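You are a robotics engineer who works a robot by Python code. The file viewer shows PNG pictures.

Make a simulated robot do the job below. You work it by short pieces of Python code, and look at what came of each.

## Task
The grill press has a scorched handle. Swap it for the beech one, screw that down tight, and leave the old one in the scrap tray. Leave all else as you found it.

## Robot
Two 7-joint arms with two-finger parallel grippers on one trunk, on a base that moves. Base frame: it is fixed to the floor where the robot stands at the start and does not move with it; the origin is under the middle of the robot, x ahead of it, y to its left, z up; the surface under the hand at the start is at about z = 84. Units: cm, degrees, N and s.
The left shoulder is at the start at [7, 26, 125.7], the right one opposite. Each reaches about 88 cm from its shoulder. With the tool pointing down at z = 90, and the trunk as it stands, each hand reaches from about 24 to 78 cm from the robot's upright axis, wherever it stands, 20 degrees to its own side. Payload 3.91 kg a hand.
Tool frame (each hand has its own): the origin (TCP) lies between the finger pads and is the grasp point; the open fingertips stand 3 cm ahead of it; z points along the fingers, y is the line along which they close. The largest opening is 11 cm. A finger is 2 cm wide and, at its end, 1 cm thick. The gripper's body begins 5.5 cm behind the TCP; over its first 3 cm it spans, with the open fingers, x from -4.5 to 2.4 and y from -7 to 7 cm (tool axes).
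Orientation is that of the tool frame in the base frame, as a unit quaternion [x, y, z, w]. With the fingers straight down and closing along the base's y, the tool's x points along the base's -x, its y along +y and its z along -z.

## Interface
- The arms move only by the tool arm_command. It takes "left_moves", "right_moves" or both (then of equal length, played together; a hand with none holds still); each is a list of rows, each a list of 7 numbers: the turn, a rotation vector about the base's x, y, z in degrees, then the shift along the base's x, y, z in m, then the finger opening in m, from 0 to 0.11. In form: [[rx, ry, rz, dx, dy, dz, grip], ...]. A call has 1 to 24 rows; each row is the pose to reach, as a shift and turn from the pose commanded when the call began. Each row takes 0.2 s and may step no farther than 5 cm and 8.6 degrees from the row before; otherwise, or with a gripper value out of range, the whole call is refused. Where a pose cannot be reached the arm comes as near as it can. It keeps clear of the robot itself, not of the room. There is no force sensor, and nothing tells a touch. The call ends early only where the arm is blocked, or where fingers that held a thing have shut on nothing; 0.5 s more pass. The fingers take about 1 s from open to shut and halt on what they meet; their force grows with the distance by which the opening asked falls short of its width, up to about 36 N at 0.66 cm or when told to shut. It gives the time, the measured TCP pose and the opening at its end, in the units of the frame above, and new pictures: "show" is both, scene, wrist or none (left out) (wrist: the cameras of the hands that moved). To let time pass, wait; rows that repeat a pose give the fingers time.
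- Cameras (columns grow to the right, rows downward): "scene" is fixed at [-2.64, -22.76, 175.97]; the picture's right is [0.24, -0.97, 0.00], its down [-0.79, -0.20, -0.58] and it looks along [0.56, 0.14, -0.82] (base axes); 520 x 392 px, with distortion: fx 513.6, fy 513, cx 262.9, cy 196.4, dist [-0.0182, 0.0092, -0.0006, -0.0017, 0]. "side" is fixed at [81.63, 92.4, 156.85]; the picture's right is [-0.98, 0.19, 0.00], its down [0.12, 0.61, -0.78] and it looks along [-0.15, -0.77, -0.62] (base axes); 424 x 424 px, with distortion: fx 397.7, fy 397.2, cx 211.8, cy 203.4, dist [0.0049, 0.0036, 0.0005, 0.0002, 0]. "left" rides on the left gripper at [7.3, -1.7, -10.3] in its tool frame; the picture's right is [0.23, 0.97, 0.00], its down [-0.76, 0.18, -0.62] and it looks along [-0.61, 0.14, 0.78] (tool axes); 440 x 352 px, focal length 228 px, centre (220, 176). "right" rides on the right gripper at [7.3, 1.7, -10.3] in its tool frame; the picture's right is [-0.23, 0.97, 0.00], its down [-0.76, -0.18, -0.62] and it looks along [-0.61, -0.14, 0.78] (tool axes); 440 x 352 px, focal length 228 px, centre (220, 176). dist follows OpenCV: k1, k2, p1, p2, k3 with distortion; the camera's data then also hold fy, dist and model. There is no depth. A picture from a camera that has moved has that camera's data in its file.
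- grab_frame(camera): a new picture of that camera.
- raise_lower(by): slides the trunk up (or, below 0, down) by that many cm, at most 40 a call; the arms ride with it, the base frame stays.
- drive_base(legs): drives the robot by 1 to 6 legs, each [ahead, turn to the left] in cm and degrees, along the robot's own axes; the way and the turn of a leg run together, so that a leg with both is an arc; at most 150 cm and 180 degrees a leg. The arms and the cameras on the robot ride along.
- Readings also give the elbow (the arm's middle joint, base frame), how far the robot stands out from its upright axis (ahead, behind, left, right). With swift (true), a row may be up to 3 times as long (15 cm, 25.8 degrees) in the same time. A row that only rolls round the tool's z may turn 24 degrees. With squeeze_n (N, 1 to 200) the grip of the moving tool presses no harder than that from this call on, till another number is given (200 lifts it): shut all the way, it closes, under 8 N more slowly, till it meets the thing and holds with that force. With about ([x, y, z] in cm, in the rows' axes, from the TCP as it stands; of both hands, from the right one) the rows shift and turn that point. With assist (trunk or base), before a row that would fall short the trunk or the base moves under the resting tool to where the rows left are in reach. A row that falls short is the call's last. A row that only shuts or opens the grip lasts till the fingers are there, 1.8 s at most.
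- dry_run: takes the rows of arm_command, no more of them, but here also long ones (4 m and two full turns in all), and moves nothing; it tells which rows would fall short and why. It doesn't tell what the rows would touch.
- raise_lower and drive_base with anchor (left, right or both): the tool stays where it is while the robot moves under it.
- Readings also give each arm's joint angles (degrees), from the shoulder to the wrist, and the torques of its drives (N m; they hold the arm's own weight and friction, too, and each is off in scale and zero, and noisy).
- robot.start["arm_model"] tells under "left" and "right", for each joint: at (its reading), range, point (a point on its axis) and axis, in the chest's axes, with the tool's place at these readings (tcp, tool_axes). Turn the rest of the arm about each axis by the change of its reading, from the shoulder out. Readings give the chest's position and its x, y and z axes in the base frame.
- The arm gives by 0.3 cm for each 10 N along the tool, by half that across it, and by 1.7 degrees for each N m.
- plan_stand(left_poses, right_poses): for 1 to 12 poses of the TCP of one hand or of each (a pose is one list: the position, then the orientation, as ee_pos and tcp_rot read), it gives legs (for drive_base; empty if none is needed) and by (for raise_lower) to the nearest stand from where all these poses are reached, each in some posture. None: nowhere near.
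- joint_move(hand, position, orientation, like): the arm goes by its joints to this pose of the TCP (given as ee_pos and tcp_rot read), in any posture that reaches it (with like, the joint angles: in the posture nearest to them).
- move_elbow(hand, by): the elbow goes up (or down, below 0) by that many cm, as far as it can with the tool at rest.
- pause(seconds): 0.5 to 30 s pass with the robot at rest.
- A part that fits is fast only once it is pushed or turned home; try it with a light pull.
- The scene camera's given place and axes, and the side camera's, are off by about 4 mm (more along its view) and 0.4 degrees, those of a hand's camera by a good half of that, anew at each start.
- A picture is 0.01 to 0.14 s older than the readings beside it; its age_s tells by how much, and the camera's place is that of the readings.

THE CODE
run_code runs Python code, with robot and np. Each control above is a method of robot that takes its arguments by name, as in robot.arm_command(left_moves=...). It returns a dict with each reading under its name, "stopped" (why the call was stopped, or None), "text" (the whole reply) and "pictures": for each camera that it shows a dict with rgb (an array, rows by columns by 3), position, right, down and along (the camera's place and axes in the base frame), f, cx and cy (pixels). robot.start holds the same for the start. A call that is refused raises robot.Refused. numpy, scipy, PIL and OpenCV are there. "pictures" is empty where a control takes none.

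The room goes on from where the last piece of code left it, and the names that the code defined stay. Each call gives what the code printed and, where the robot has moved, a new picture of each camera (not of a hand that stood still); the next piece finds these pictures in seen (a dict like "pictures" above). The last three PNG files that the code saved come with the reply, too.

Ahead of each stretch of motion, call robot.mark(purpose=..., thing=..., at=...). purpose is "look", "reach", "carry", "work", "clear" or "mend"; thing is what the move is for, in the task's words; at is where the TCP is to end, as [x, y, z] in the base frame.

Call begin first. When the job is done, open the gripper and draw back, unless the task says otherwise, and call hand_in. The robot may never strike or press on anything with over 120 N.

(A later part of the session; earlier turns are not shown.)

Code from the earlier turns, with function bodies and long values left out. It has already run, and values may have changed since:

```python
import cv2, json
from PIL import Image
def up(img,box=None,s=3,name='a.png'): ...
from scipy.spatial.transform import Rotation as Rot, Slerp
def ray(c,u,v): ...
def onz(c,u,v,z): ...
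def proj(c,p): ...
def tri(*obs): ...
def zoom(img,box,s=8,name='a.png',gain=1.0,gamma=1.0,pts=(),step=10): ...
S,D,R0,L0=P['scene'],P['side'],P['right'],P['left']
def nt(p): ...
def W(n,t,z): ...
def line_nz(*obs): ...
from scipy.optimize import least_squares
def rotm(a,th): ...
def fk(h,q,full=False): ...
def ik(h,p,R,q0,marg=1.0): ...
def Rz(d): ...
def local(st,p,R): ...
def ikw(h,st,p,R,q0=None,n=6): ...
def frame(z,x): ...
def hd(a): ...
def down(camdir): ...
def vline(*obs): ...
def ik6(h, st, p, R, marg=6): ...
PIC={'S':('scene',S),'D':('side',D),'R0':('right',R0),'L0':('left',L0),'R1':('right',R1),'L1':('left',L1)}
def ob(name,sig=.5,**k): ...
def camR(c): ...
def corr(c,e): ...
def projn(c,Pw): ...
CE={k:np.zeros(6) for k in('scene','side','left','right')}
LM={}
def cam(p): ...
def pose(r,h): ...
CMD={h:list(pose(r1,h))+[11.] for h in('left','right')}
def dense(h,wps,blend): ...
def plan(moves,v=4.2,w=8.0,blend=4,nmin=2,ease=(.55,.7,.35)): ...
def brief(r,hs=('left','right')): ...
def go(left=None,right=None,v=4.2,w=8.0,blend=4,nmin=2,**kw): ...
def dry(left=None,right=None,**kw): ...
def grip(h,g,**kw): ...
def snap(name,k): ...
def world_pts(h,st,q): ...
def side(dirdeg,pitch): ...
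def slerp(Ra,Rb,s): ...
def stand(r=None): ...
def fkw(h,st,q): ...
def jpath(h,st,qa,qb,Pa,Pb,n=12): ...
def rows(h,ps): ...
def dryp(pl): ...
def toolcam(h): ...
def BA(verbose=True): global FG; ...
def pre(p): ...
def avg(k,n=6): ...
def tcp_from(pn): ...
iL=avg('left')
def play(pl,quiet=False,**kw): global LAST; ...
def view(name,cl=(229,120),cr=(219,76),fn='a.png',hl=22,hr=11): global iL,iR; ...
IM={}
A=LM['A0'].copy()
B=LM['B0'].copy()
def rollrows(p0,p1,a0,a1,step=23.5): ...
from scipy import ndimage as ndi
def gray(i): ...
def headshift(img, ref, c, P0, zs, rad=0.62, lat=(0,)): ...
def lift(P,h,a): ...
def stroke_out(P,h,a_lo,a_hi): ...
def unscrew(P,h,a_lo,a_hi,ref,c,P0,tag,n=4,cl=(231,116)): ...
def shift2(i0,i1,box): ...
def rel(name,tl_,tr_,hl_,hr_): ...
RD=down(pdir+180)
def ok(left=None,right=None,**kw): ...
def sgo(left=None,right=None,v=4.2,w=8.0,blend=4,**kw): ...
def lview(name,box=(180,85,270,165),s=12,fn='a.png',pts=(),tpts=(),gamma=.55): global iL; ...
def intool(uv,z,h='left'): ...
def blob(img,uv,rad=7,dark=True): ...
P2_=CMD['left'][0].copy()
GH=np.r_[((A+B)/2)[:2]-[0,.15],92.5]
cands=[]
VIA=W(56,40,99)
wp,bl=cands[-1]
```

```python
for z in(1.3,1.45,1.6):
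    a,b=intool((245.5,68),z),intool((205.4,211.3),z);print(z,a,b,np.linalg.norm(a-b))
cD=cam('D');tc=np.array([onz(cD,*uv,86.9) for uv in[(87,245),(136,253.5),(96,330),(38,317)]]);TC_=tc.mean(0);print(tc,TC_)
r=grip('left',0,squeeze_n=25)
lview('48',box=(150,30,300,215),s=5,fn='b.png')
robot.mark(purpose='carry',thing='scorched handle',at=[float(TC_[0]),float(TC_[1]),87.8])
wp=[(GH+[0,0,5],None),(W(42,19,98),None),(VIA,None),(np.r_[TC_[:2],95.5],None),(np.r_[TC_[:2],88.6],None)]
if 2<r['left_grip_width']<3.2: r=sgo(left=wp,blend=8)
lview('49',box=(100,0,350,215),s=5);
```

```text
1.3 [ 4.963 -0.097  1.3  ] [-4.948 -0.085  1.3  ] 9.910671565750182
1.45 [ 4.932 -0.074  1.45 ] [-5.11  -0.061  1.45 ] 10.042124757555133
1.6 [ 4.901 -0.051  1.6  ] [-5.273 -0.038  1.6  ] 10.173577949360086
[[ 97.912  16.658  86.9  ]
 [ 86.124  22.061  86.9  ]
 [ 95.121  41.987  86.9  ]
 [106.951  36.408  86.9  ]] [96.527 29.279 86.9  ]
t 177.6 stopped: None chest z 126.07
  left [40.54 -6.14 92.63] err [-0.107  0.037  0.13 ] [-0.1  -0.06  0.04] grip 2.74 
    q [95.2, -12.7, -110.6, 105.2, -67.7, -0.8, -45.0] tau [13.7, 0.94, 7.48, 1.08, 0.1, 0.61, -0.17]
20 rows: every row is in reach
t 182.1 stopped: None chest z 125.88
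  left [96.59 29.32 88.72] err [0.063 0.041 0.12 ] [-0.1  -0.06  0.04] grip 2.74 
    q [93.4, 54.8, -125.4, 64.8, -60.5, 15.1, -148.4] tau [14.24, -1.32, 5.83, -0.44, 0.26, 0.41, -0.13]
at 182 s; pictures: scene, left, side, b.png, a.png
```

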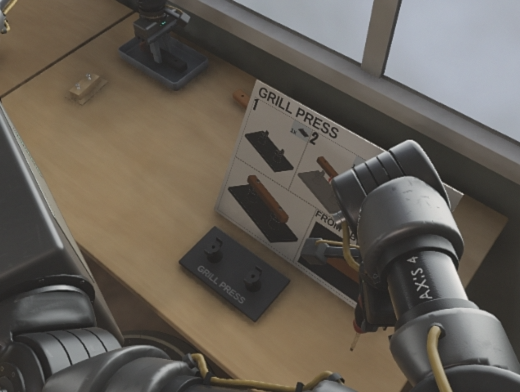

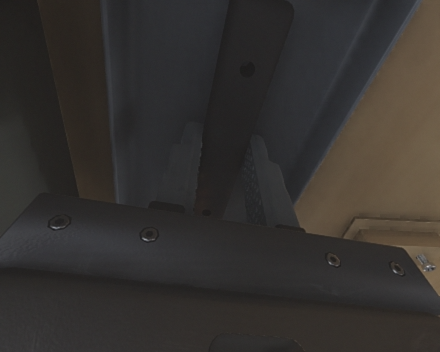

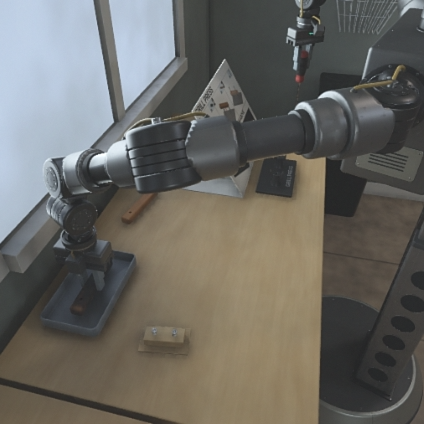

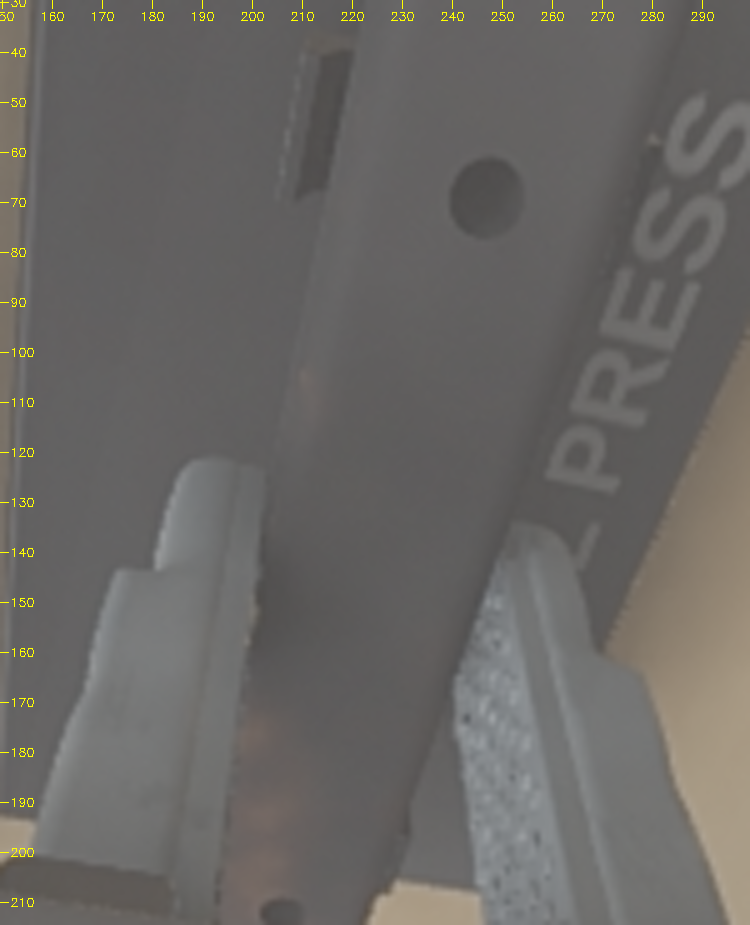

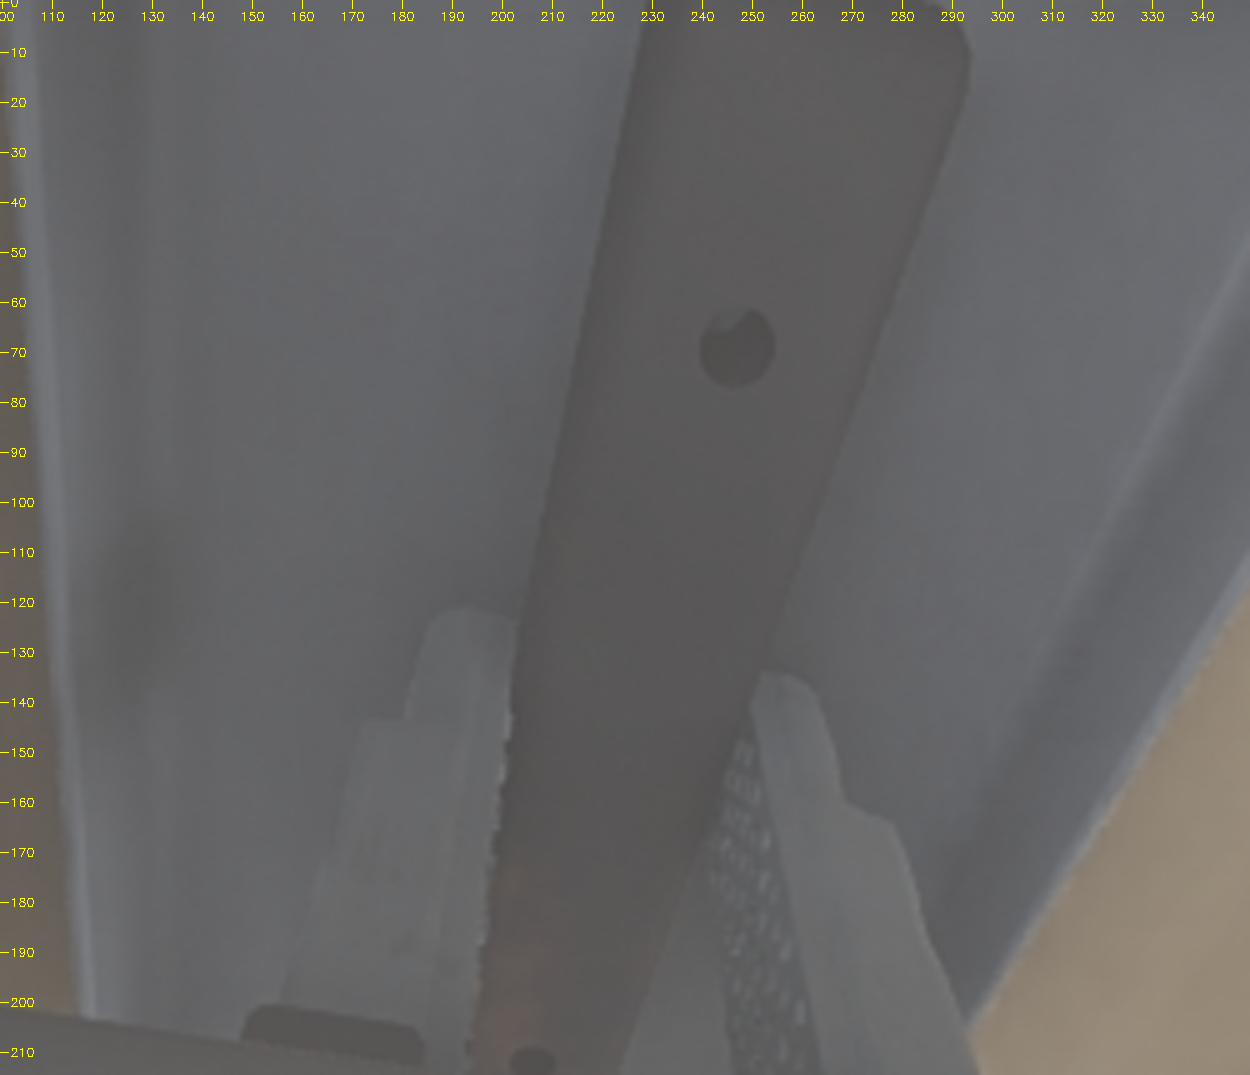

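```python
PIC['S50']=('scene',seen['scene']);iS=avg('scene');zoom(iS,(170,215,300,330),9,'b.png',gamma=.5,gain=1.4)
pT=np.r_[TC_[:2],87.6]
r=play({'left':[(pT+[0,0,.35],RD,0),(pT,RD,0)]})
robot.mark(purpose='clear',thing='scorched handle',at=list(map(float,pT+[0,0,6])))
grip('left',4.6,quiet=True)
lview('50',fn=None);print(shift2(IM['49'][0],iL,(235,57,259,81)))
b1,b2_=LM['bh1'],LM['bh2'];bd=np.degrees(np.arctan2(*(b2_-b1)[[1,0]]));print(b1,b2_,bd)
GN=np.r_[((b1+b2_)/2)[:2]-[.03,.07],87.5];RN=down(bd)
robot.mark(purpose='reach',thing='beech handle',at=list(map(float,GN)))
r=sgo(left=[(pT+[0,0,7],None,5),(GN+[0,0,7],RN,5),(GN+[0,0,2.3],RN,5)],blend=3)
lview('51',box=(150,30,300,215),s=6,pts=[b1,b2_]);
```

```text
t 182.9 stopped: None chest z 125.89
  left [96.58 29.34 87.95] err [0.053 0.061 0.35 ] [-0.1  -0.06  0.04] grip 2.74 
    q [91.9, 54.2, -125.3, 63.4, -59.4, 15.5, -148.6] tau [11.92, -2.17, 4.31, -0.2, 0.28, 0.88, -0.2]
[1.65  0.832]
[87.016  4.887 86.28 ] [81.119 -3.192 86.251] -126.12774805186224
12 rows: every row is in reach
t 186.4 stopped: None chest z 125.91
  left [84.21  0.78 89.81] err [0.172 0.003 0.01 ] [-0.05  0.1  -0.13] grip 5.03 
    q [90.6, 23.4, -116.8, 62.5, -66.2, 12.5, -131.4] tau [18.04, -0.62, 5.33, -0.6, 0.26, 0.63, -0.23]
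at 186 s; pictures: scene, left, side, b.png, a.png
```

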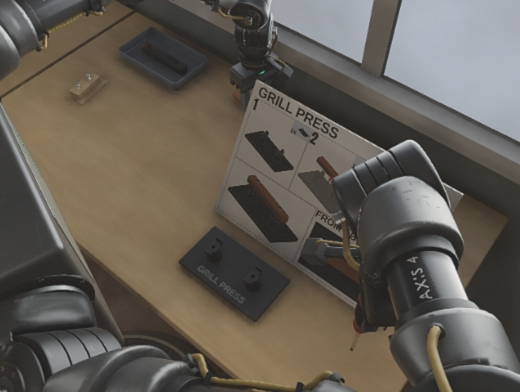

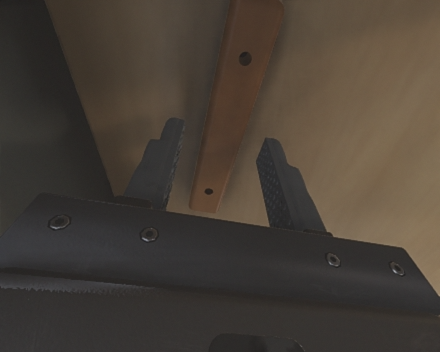

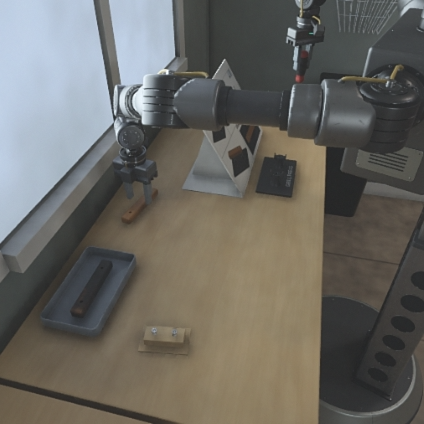

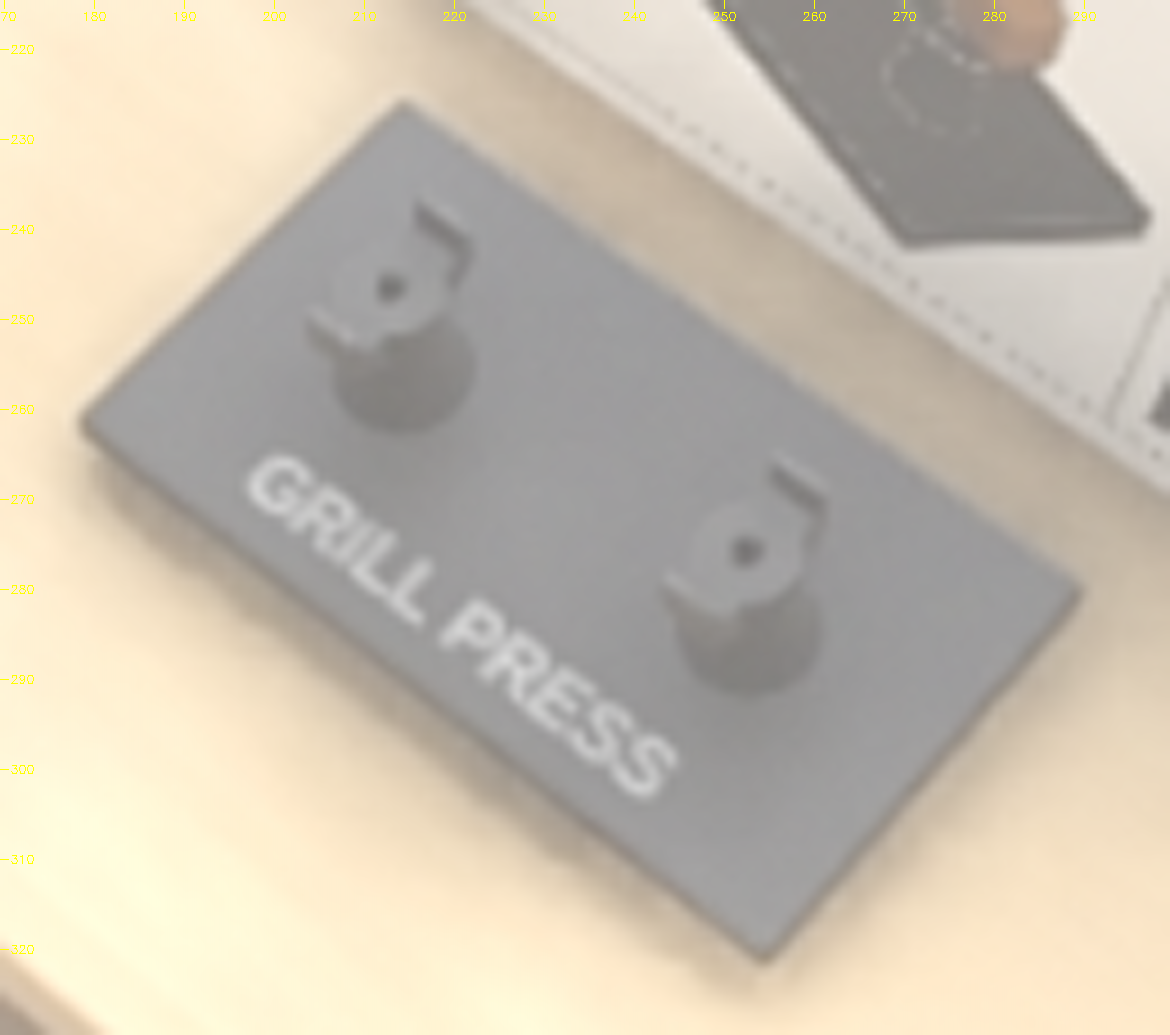

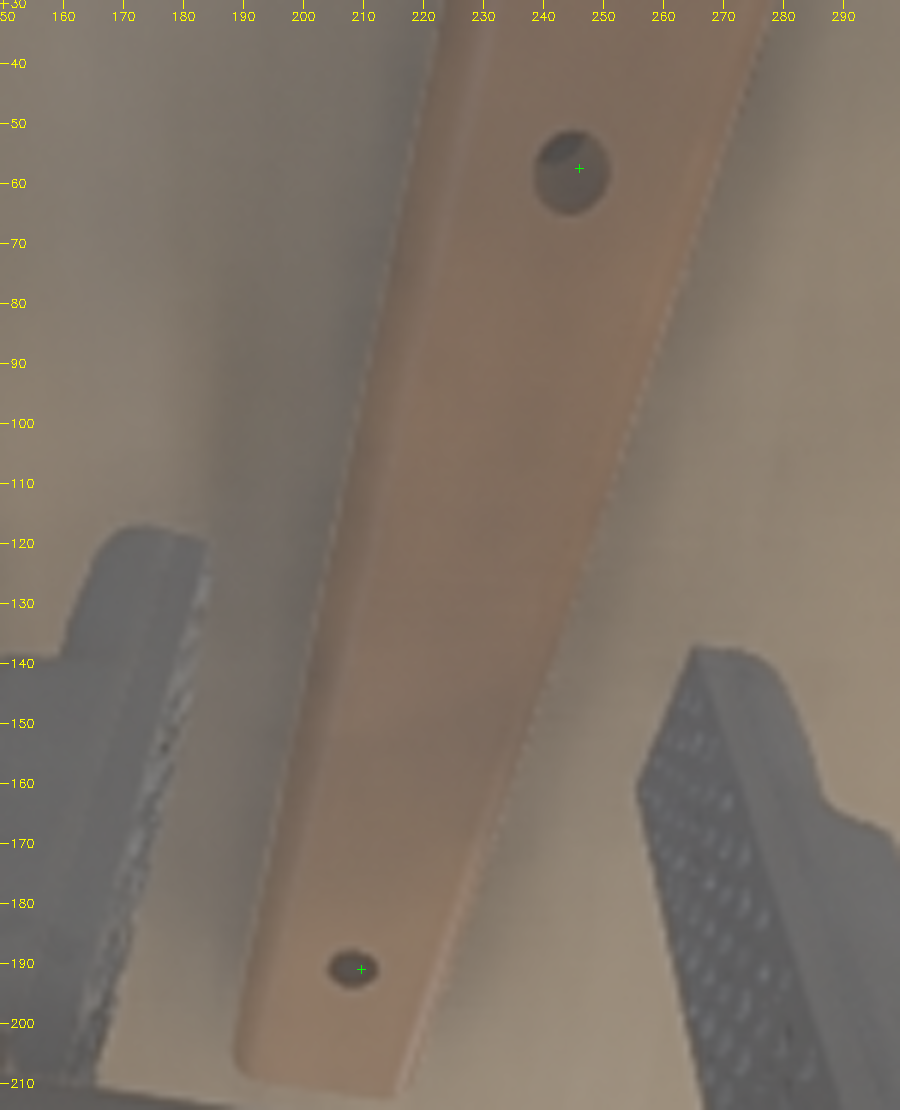

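```python
from scipy.optimize import brentq
def pair(u1,u2):
    z=brentq(lambda z:np.linalg.norm(intool(u1,z)-intool(u2,z))-10,0,15);return intool(u1,z),intool(u2,z)
a,b=pair((244.8,58.2),(208.3,191));print(a,b);m=(a+b)/2
GN=CMD['left'][0]+RN@[m[0]-.05,m[1],m[2]-1.5]
r=go(left=[(GN,RN,4.2)],v=1.6)
r=grip('left',0,squeeze_n=25)
def two(name,fn='a.png',gamma=.55):
    lview(name,fn=None);im=np.hstack([zoom(iL,(200,30,290,100),10,None,gamma=gamma,gain=1.3),zoom(iL,(175,168,245,218),14,None,gamma=gamma,gain=1.3)])
    if fn: Image.fromarray(im).save(fn)
    return im
two('52');
```

```text
[4.949 0.082 3.626] [-5.051  0.057  3.626]
t 187.3 stopped: None chest z 125.91
  left [84.07  0.86 87.63] err [ 0.029 -0.04  -0.044] [-0.05  0.1  -0.13] grip 4.2 
    q [88.3, 22.8, -117.3, 61.1, -64.4, 11.8, -131.6] tau [18.43, 0.04, 5.82, -0.02, 0.34, 0.39, -0.14]
t 189.1 stopped: None chest z 125.91
  left [84.08  0.76 87.68] err [ 0.039 -0.14   0.006] [-0.05  0.1  -0.13] grip 2.69 
    q [88.4, 22.7, -117.3, 60.8, -64.4, 12.0, -131.8] tau [18.01, -1.0, 5.59, -0.46, 0.41, 0.56, -0.19]
at 189 s; pictures: scene, left, side, a.png
```

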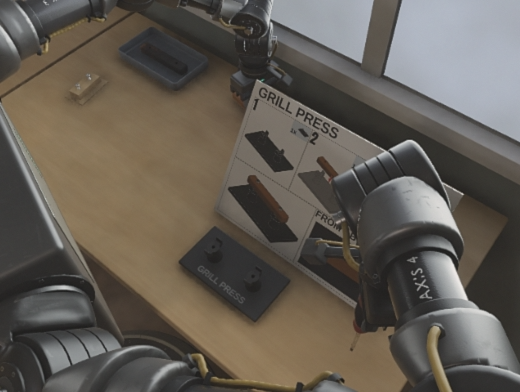

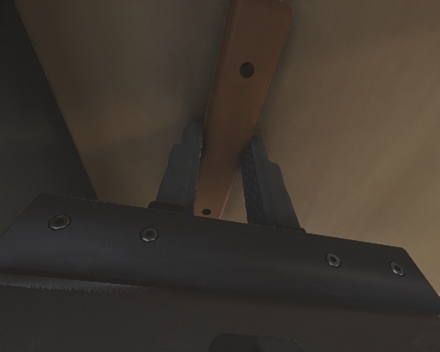

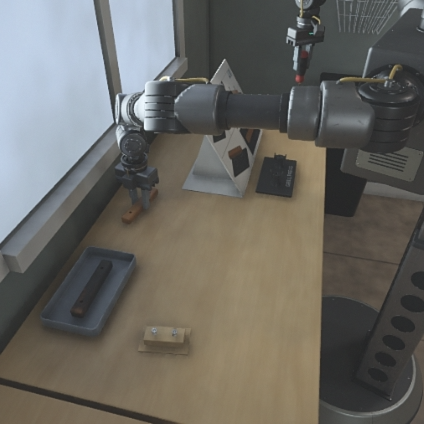

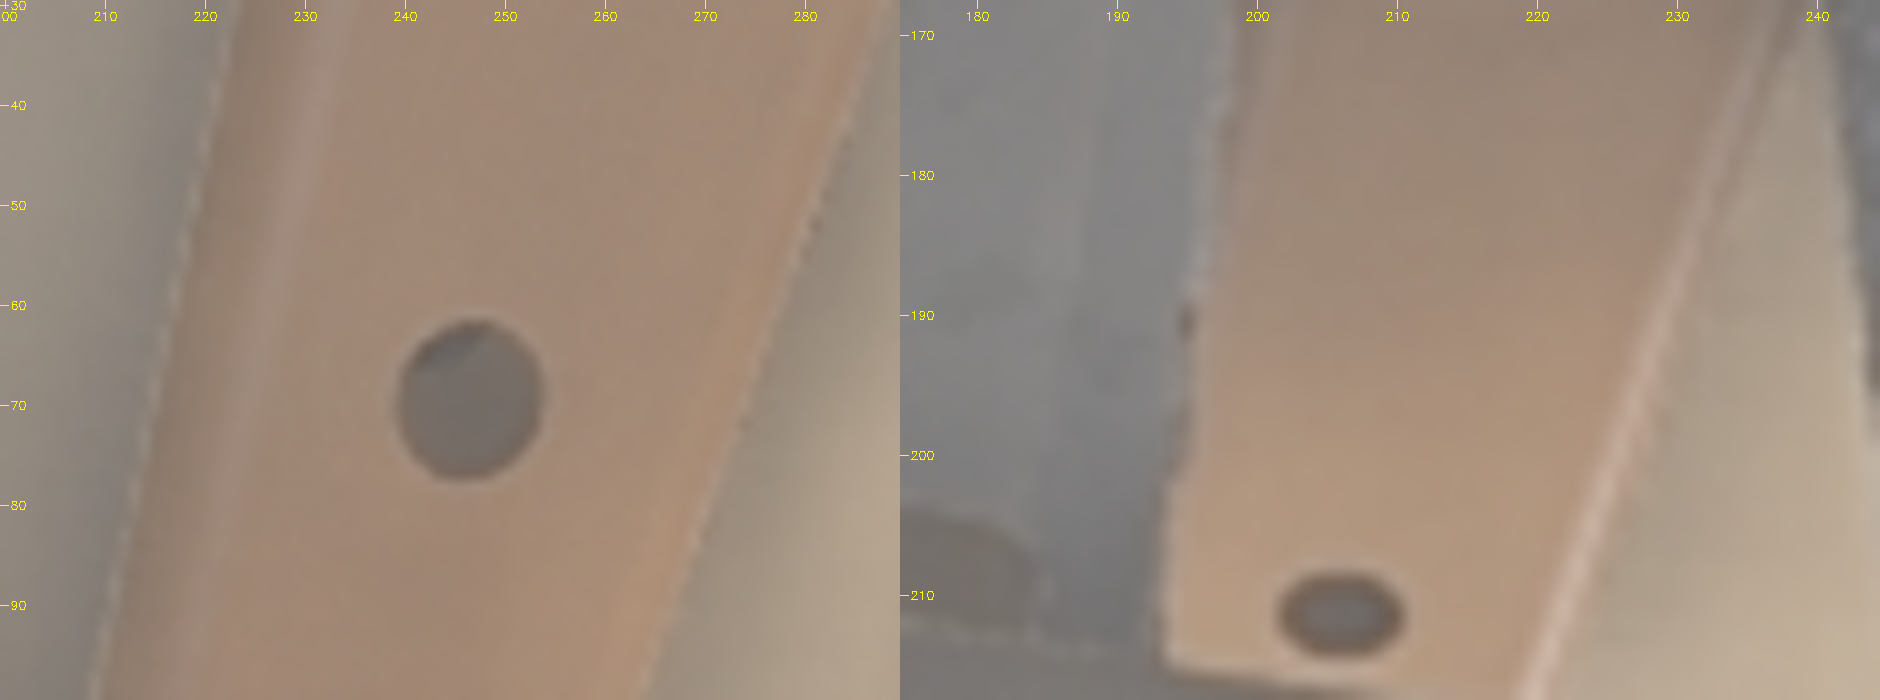

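```python
robot.mark(purpose='carry',thing='beech handle',at=list(map(float,GH)))
wp=[(GN+[0,0,6],None),(W(68,42,97),None),(W(54,40,98.5),RD),(W(41,18,98.5),None),(GH+[0,0,5],None),(GH+[0,0,2],None)]
r=sgo(left=wp,blend=6)
two('53')
Image.fromarray(np.hstack([zoom(IM[k][0],(140,0,320,220),5,None,gamma=.6,gain=1.8) for k in('48','53')])).save('b.png')
```

```text
17 rows: every row is in reach
t 193.3 stopped: None chest z 125.87
  left [40.86 -6.18 94.62] err [ 0.213 -0.003  0.12 ] [-0.18  0.29 -0.06] grip 2.69 
    q [98.8, -12.2, -110.0, 106.6, -66.4, 2.1, -44.1] tau [13.68, 2.04, 7.34, 1.06, 0.18, 0.59, -0.2]
at 193 s; pictures: scene, left, side, a.png, b.png
```

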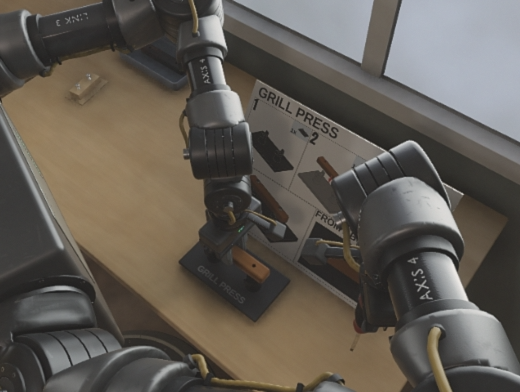

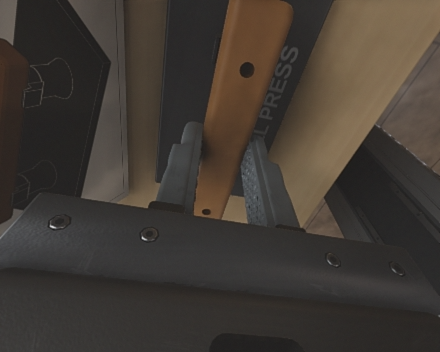

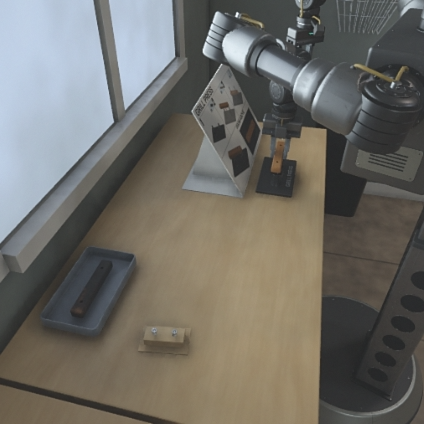

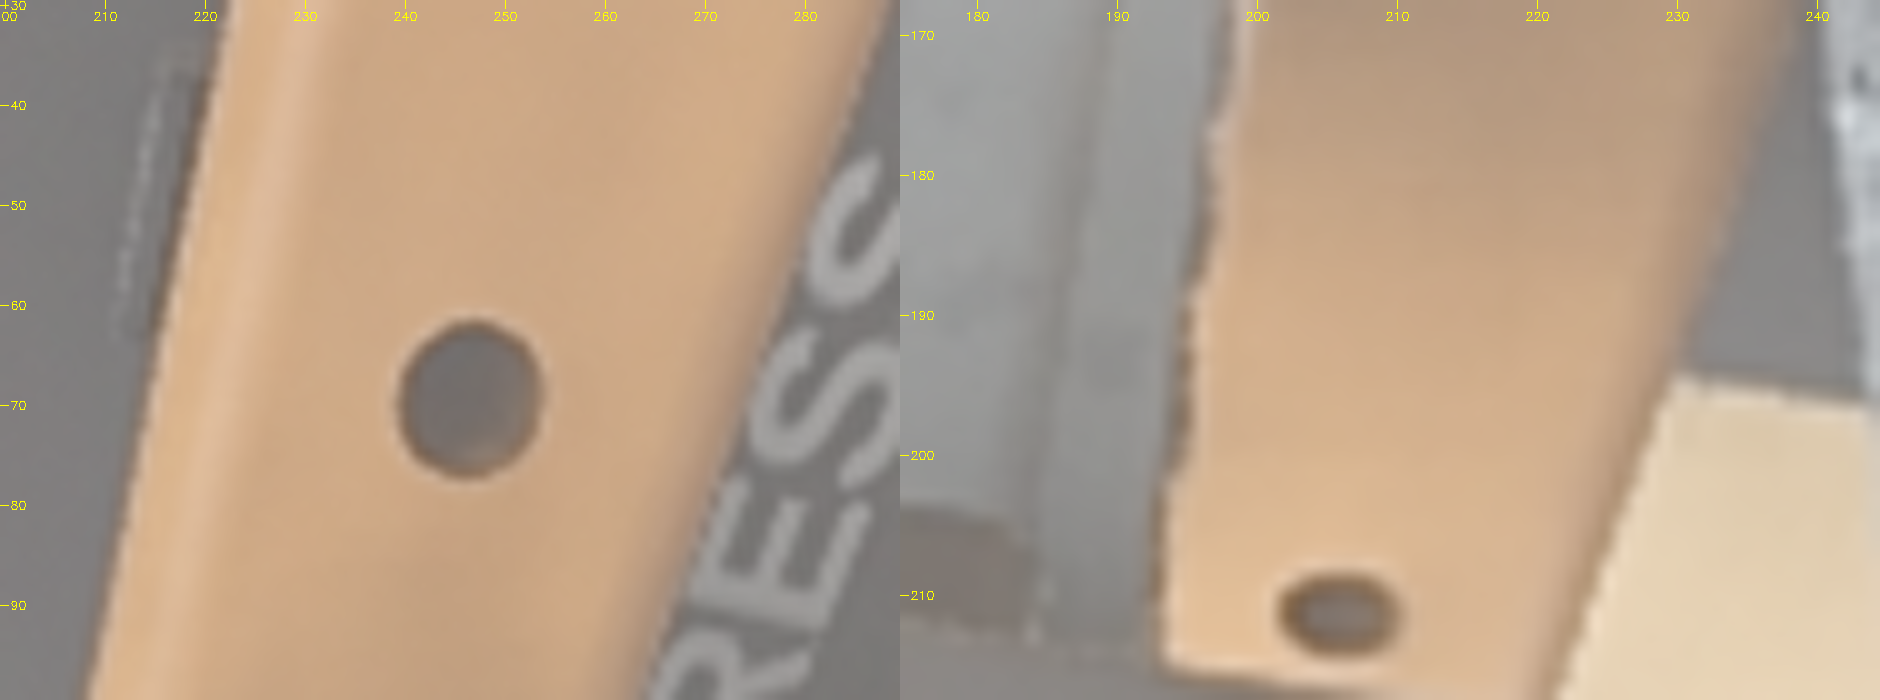

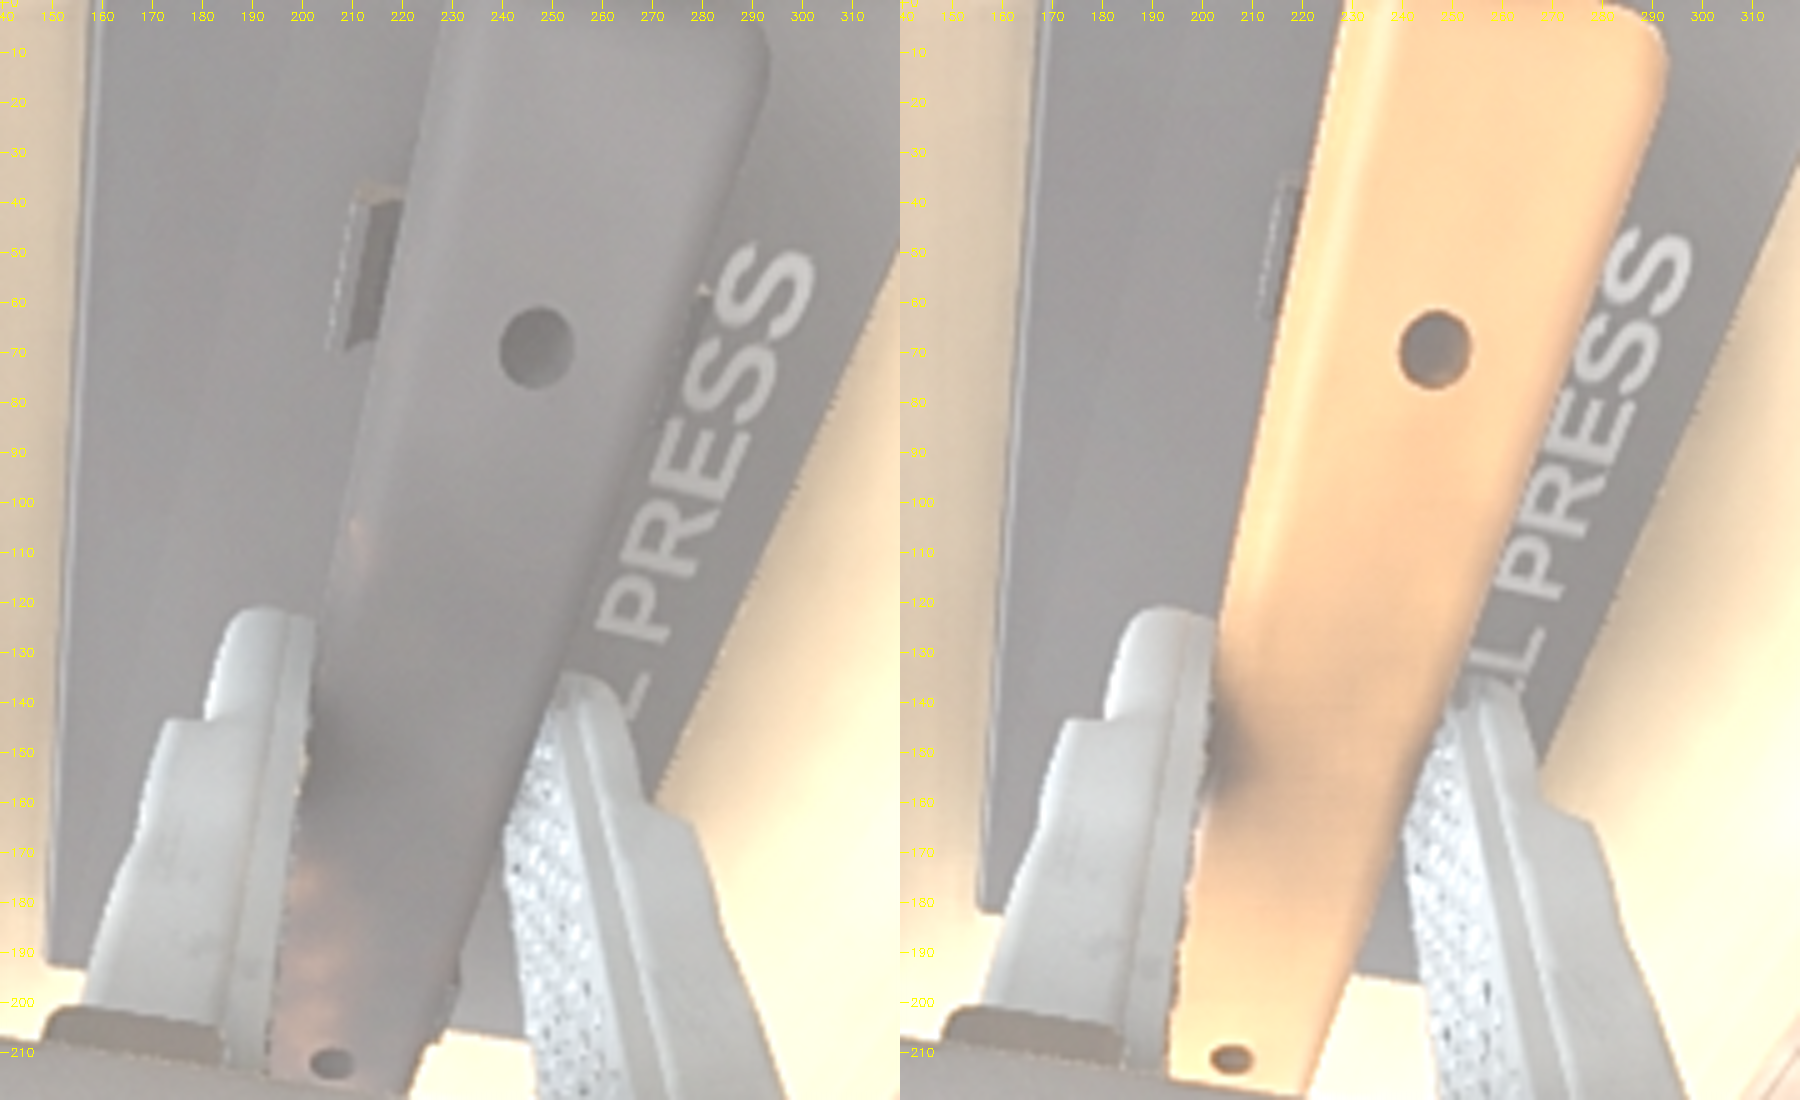

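```python
TCL=corr(toolcam('left'),CE['left'])
def hp_(img):
    g=np.log(gray(img)+5);return ndi.gaussian_filter(g,.7)-ndi.gaussian_filter(g,2.5)
# plate-plane patches (text and edges) as seen in picture 48
ZPL=92.6-85.1
def patch(poly):
    m=np.zeros((352,440),np.uint8);cv2.fillPoly(m,[np.array(poly,np.int32)],1);v,u=np.nonzero(m)
    Rm=camR(TCL);d=np.c_[(u-220)/227.6,(v-176)/227.6,np.ones(len(u))]@Rm.T;X=TCL['position']+d*((ZPL-TCL['position'][2])/d[:,2])[:,None]
    return X,hp_(IM['48'][0])[v,u]
PAT=[patch(p) for p in([(291,44),(306,50),(274,130),(264,126)],[(152,5),(161,5),(155,150),(147,150)],[(145,186),(153,186),(153,197),(145,197)],[(234,202),(242,203),(242,211),(234,210)],[(325,30),(333,34),(284,138),(276,134)])]
def relpose(img,x0):
    G=hp_(img)
    def f(x,G):
        Rm=Rot.from_rotvec(np.radians(x[3:])).as_matrix();res=[x[3:5]/.15*.3]
        for X,t in PAT:
            uv=projn(TCL,X@Rm.T+x[:3]);s=ndi.map_coordinates(G,[uv[:,1],uv[:,0]],order=1);res.append((s/np.linalg.norm(s)-t/np.linalg.norm(t))*np.sqrt(len(t))*.3)
        return np.concatenate(res)
    x=np.array(x0,float)
    for sg in(1.5,0): s=least_squares(f,x,args=(ndi.gaussian_filter(G,sg),),diff_step=None,x_scale=.1);x=s.x
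    return x,s.cost
for k,x0 in(('47',[0]*6),('53',[0,-.1,2,0,0,0])): print(k,relpose(IM[k][0],x0))
for k in('47','48','52','53'):
    u1=blob(IM[k][0],(246.5,69),11)[0];g=IM[k][0].copy();g[216:]=g[206:207];u2=blob(g,(206,211),6)[0];print(k,u1,u2,*pair(u1,u2))
zoom(IM['48'][0],(195,28,295,92),14,'a.png',gamma=1,gain=4)
iS=avg('scene');iS53=iS
print('scene post holes',blob(PIC['S50'][1]['rgb'],(213,246.5),4),blob(PIC['S50'][1]['rgb'],(252.4,275.7),4),'heads',blob(255-np.minimum(S['rgb'],130),(212,240),5),blob(255-np.minimum(S['rgb'],130),(252,270),5))
zoom(iS,(225,245,275,290),20,'b.png',gamma=.7)
```

```text
47 (array([ 0.066, -0.021, -0.006, -0.067, -0.015,  0.076]), np.float64(43.25576910978029))
53 (array([ 0.017, -0.095,  2.162,  0.075, -0.144, -0.095]), np.float64(316.2986734248973))
47 [245.128  67.848] [206.086 211.317] [ 4.942 -0.099  1.41 ] [-5.057 -0.018  1.41 ]
48 [246.515  68.835] [206.541 212.027] [ 4.926 -0.031  1.363] [-5.074  0.021  1.363]
52 [246.519  69.62 ] [206.046 211.487] [ 4.874 -0.006  1.456] [-5.126 -0.01   1.456]
53 [246.437  69.468] [205.898 211.481] [ 4.881 -0.013  1.448] [-5.119 -0.022  1.448]
scene post holes (array([213.466, 246.206]), np.float32(3.7261744)) (array([252.545, 275.758]), np.float32(3.6620574)) heads (array([212.14 , 239.935]), np.float32(5.060866)) (array([252.379, 269.79 ]), np.float32(5.2918878))
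at 193 s; pictures: a.png, b.png
```

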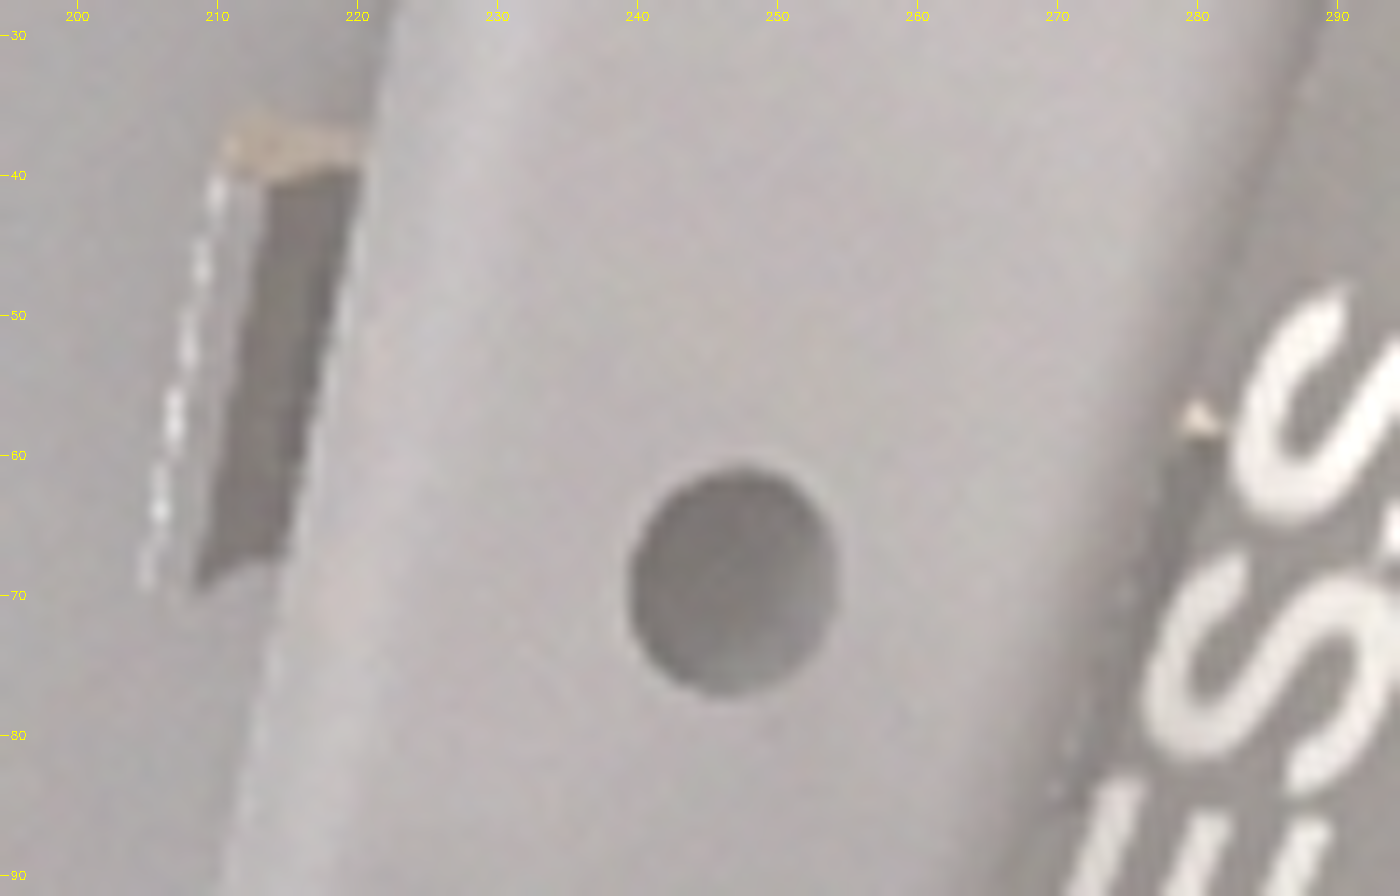

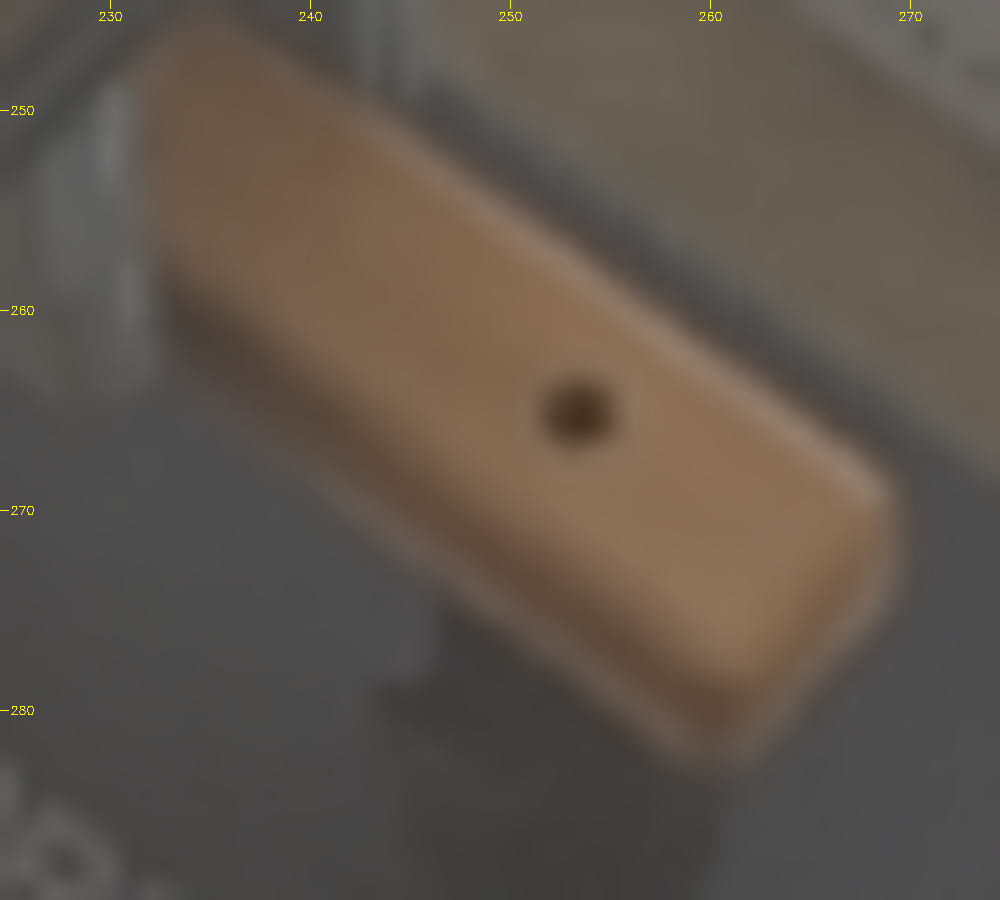

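```python
for z in(1.9,2.2,2.5): a,b=intool((213.6,40.6),z),intool((208.3,69.8),z);print(z,a,b,(a+b)/2)
cS=cam('S');hb=blob(iS53,(253.4,265.2),4)[0];print(hb)
Bs=onz(cS,252.38,269.79,91.5);print('head',nt(Bs),'post',nt(onz(cS,252.35,275.75,89.1)))
for z in(93.15,93.25,93.35): print(z,nt(onz(cS,*hb,z)-Bs))
for uv in[(151,193),(238,206.6)]: print('far edge',intool(uv,ZPL))
```

```text
1.9 [ 5.617 -1.755  1.9  ] [ 4.35  -1.748  1.9  ] [ 4.984 -1.752  1.9  ]
2.2 [ 5.575 -1.753  2.2  ] [ 4.276 -1.745  2.2  ] [ 4.926 -1.749  2.2  ]
2.5 [ 5.533 -1.75   2.5  ] [ 4.202 -1.742  2.5  ] [ 4.868 -1.746  2.5  ]
[252.826 265.035]
head [39.375  6.427 91.5  ] post [39.329  6.449 89.1  ]
93.15 [ 0.159 -0.009  1.65 ]
93.25 [ 0.12  -0.043  1.75 ]
93.35 [ 0.081 -0.077  1.85 ]
far edge [-10.19   -5.187   7.5  ]
far edge [-10.098   4.248   7.5  ]
at 193 s; pictures: none, as the robot has not moved
```

```python
print(intool((209,46),2.2),intool((214.8,44),4.3),intool((155.5,181.7),ZPL+2.05))
def bestrel(img,z):
    return min((relpose(img,[x,y,z,0,0,0]) for x in(-.15,.15) for y in(-.3,0,.3)),key=lambda t:t[1])
x,c=bestrel(IM['53'][0],2.05);print(x,c)
```

```text
[ 5.31  -1.918  2.2  ] [ 5.137 -1.637  4.3  ] [-10.367  -5.159   9.55 ]
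[-0.037  0.274  1.904  0.134 -0.053 -0.024] 18.32445223963275
at 193 s; pictures: none, as the robot has not moved
```

```python
p=CMD['left'][0]+RD@[0,.2,0]
r=play({'left':[(p-[0,0,dz],RD,0) for dz in(.3,.8,1.3,1.55)]})
def seat_err(name,z):
    two(name);x,c=bestrel(iL,z);Rm=Rot.from_rotvec(np.radians(x[3:])).as_matrix()
    u1=blob(iL,(246.5,69),11)[0];g=iL.copy();g[216:]=g[206:207];u2=blob(g,(206,211),6)[0];hb,ha=pair(u1,u2)
    eb=Rm@[4.91,-.05,1.38]+x[:3]-hb;ea=Rm@[-5.09,-.03,1.38]+x[:3]-ha;print(x,round(c),'seat minus handle: B',eb,'A',ea);return (ea+eb)/2
e=seat_err('54',.35)
```

```text
t 194.5 stopped: None chest z 125.87
  left [40.54 -5.93 92.91] err [ 0.074  0.162 -0.04 ] [-0.18  0.29 -0.06] grip 2.69 
    q [96.8, -12.8, -111.4, 105.9, -65.8, 0.2, -44.3] tau [13.25, 1.07, 7.03, 1.27, 0.24, 0.39, -0.16]
[ 0.054 -0.128  0.271 -0.288 -0.165 -0.012] 13 seat minus handle: B [ 0.077 -0.158  0.216] A [ 0.077 -0.128  0.187]
at 194 s; pictures: scene, left, side, a.png
```

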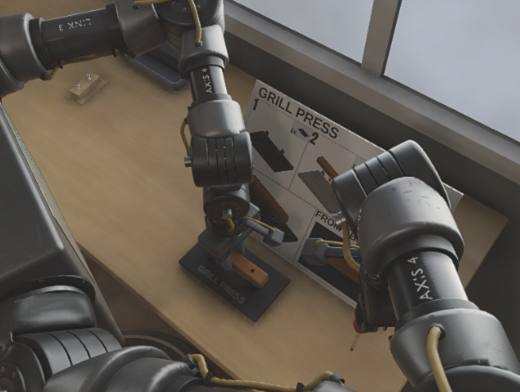

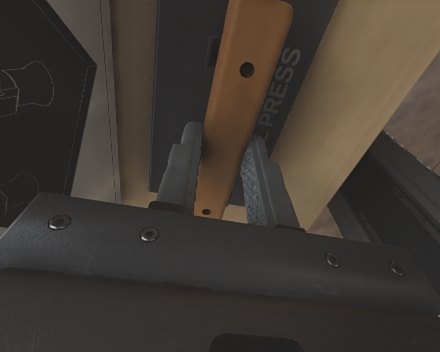

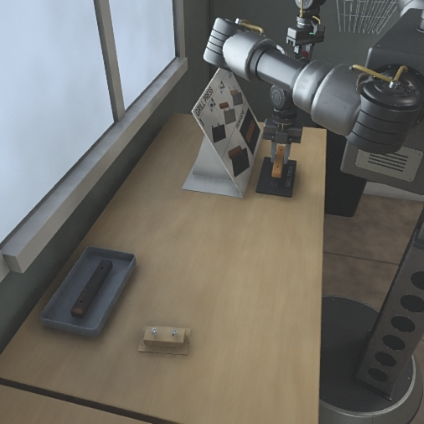

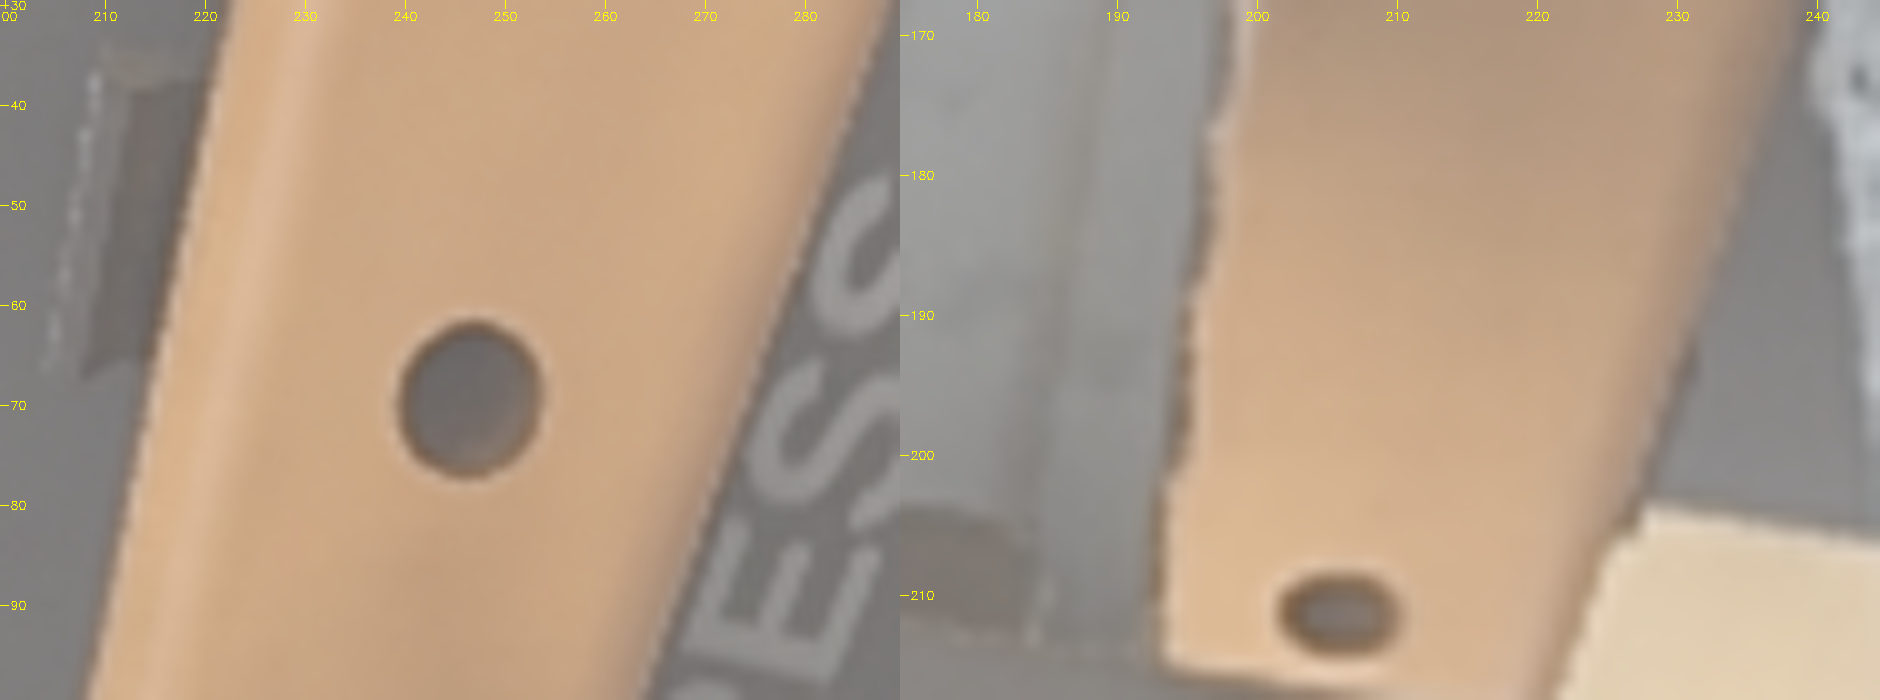

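```python
p=CMD['left'][0]+RD@[.06,-.09,0]
r=play({'left':[(p-[0,0,dz],RD,0) for dz in(.05,.2)]})
e=seat_err('55',.1)
hb=blob(avg('scene'),(252.5,270.5),4)[0];print(hb,nt(onz(cS,*hb,91.17)-Bs))
```

```text
t 195.2 stopped: None chest z 125.87
  left [40.68 -5.98 92.72] err [ 0.158  0.205 -0.03 ] [-0.03  0.25 -0.06] grip 2.69 
    q [96.6, -12.8, -111.7, 105.6, -65.8, 0.1, -44.6] tau [13.41, 0.83, 7.0, 1.01, 0.29, 0.34, -0.24]
[ 0.067  0.036  0.079  0.074 -0.076  0.006] 12 seat minus handle: B [ 0.091 -0.001  0.017] A [0.091 0.024 0.004]
[252.133 270.423] [-0.002  0.064 -0.33 ]
at 195 s; pictures: scene, side, a.png
```

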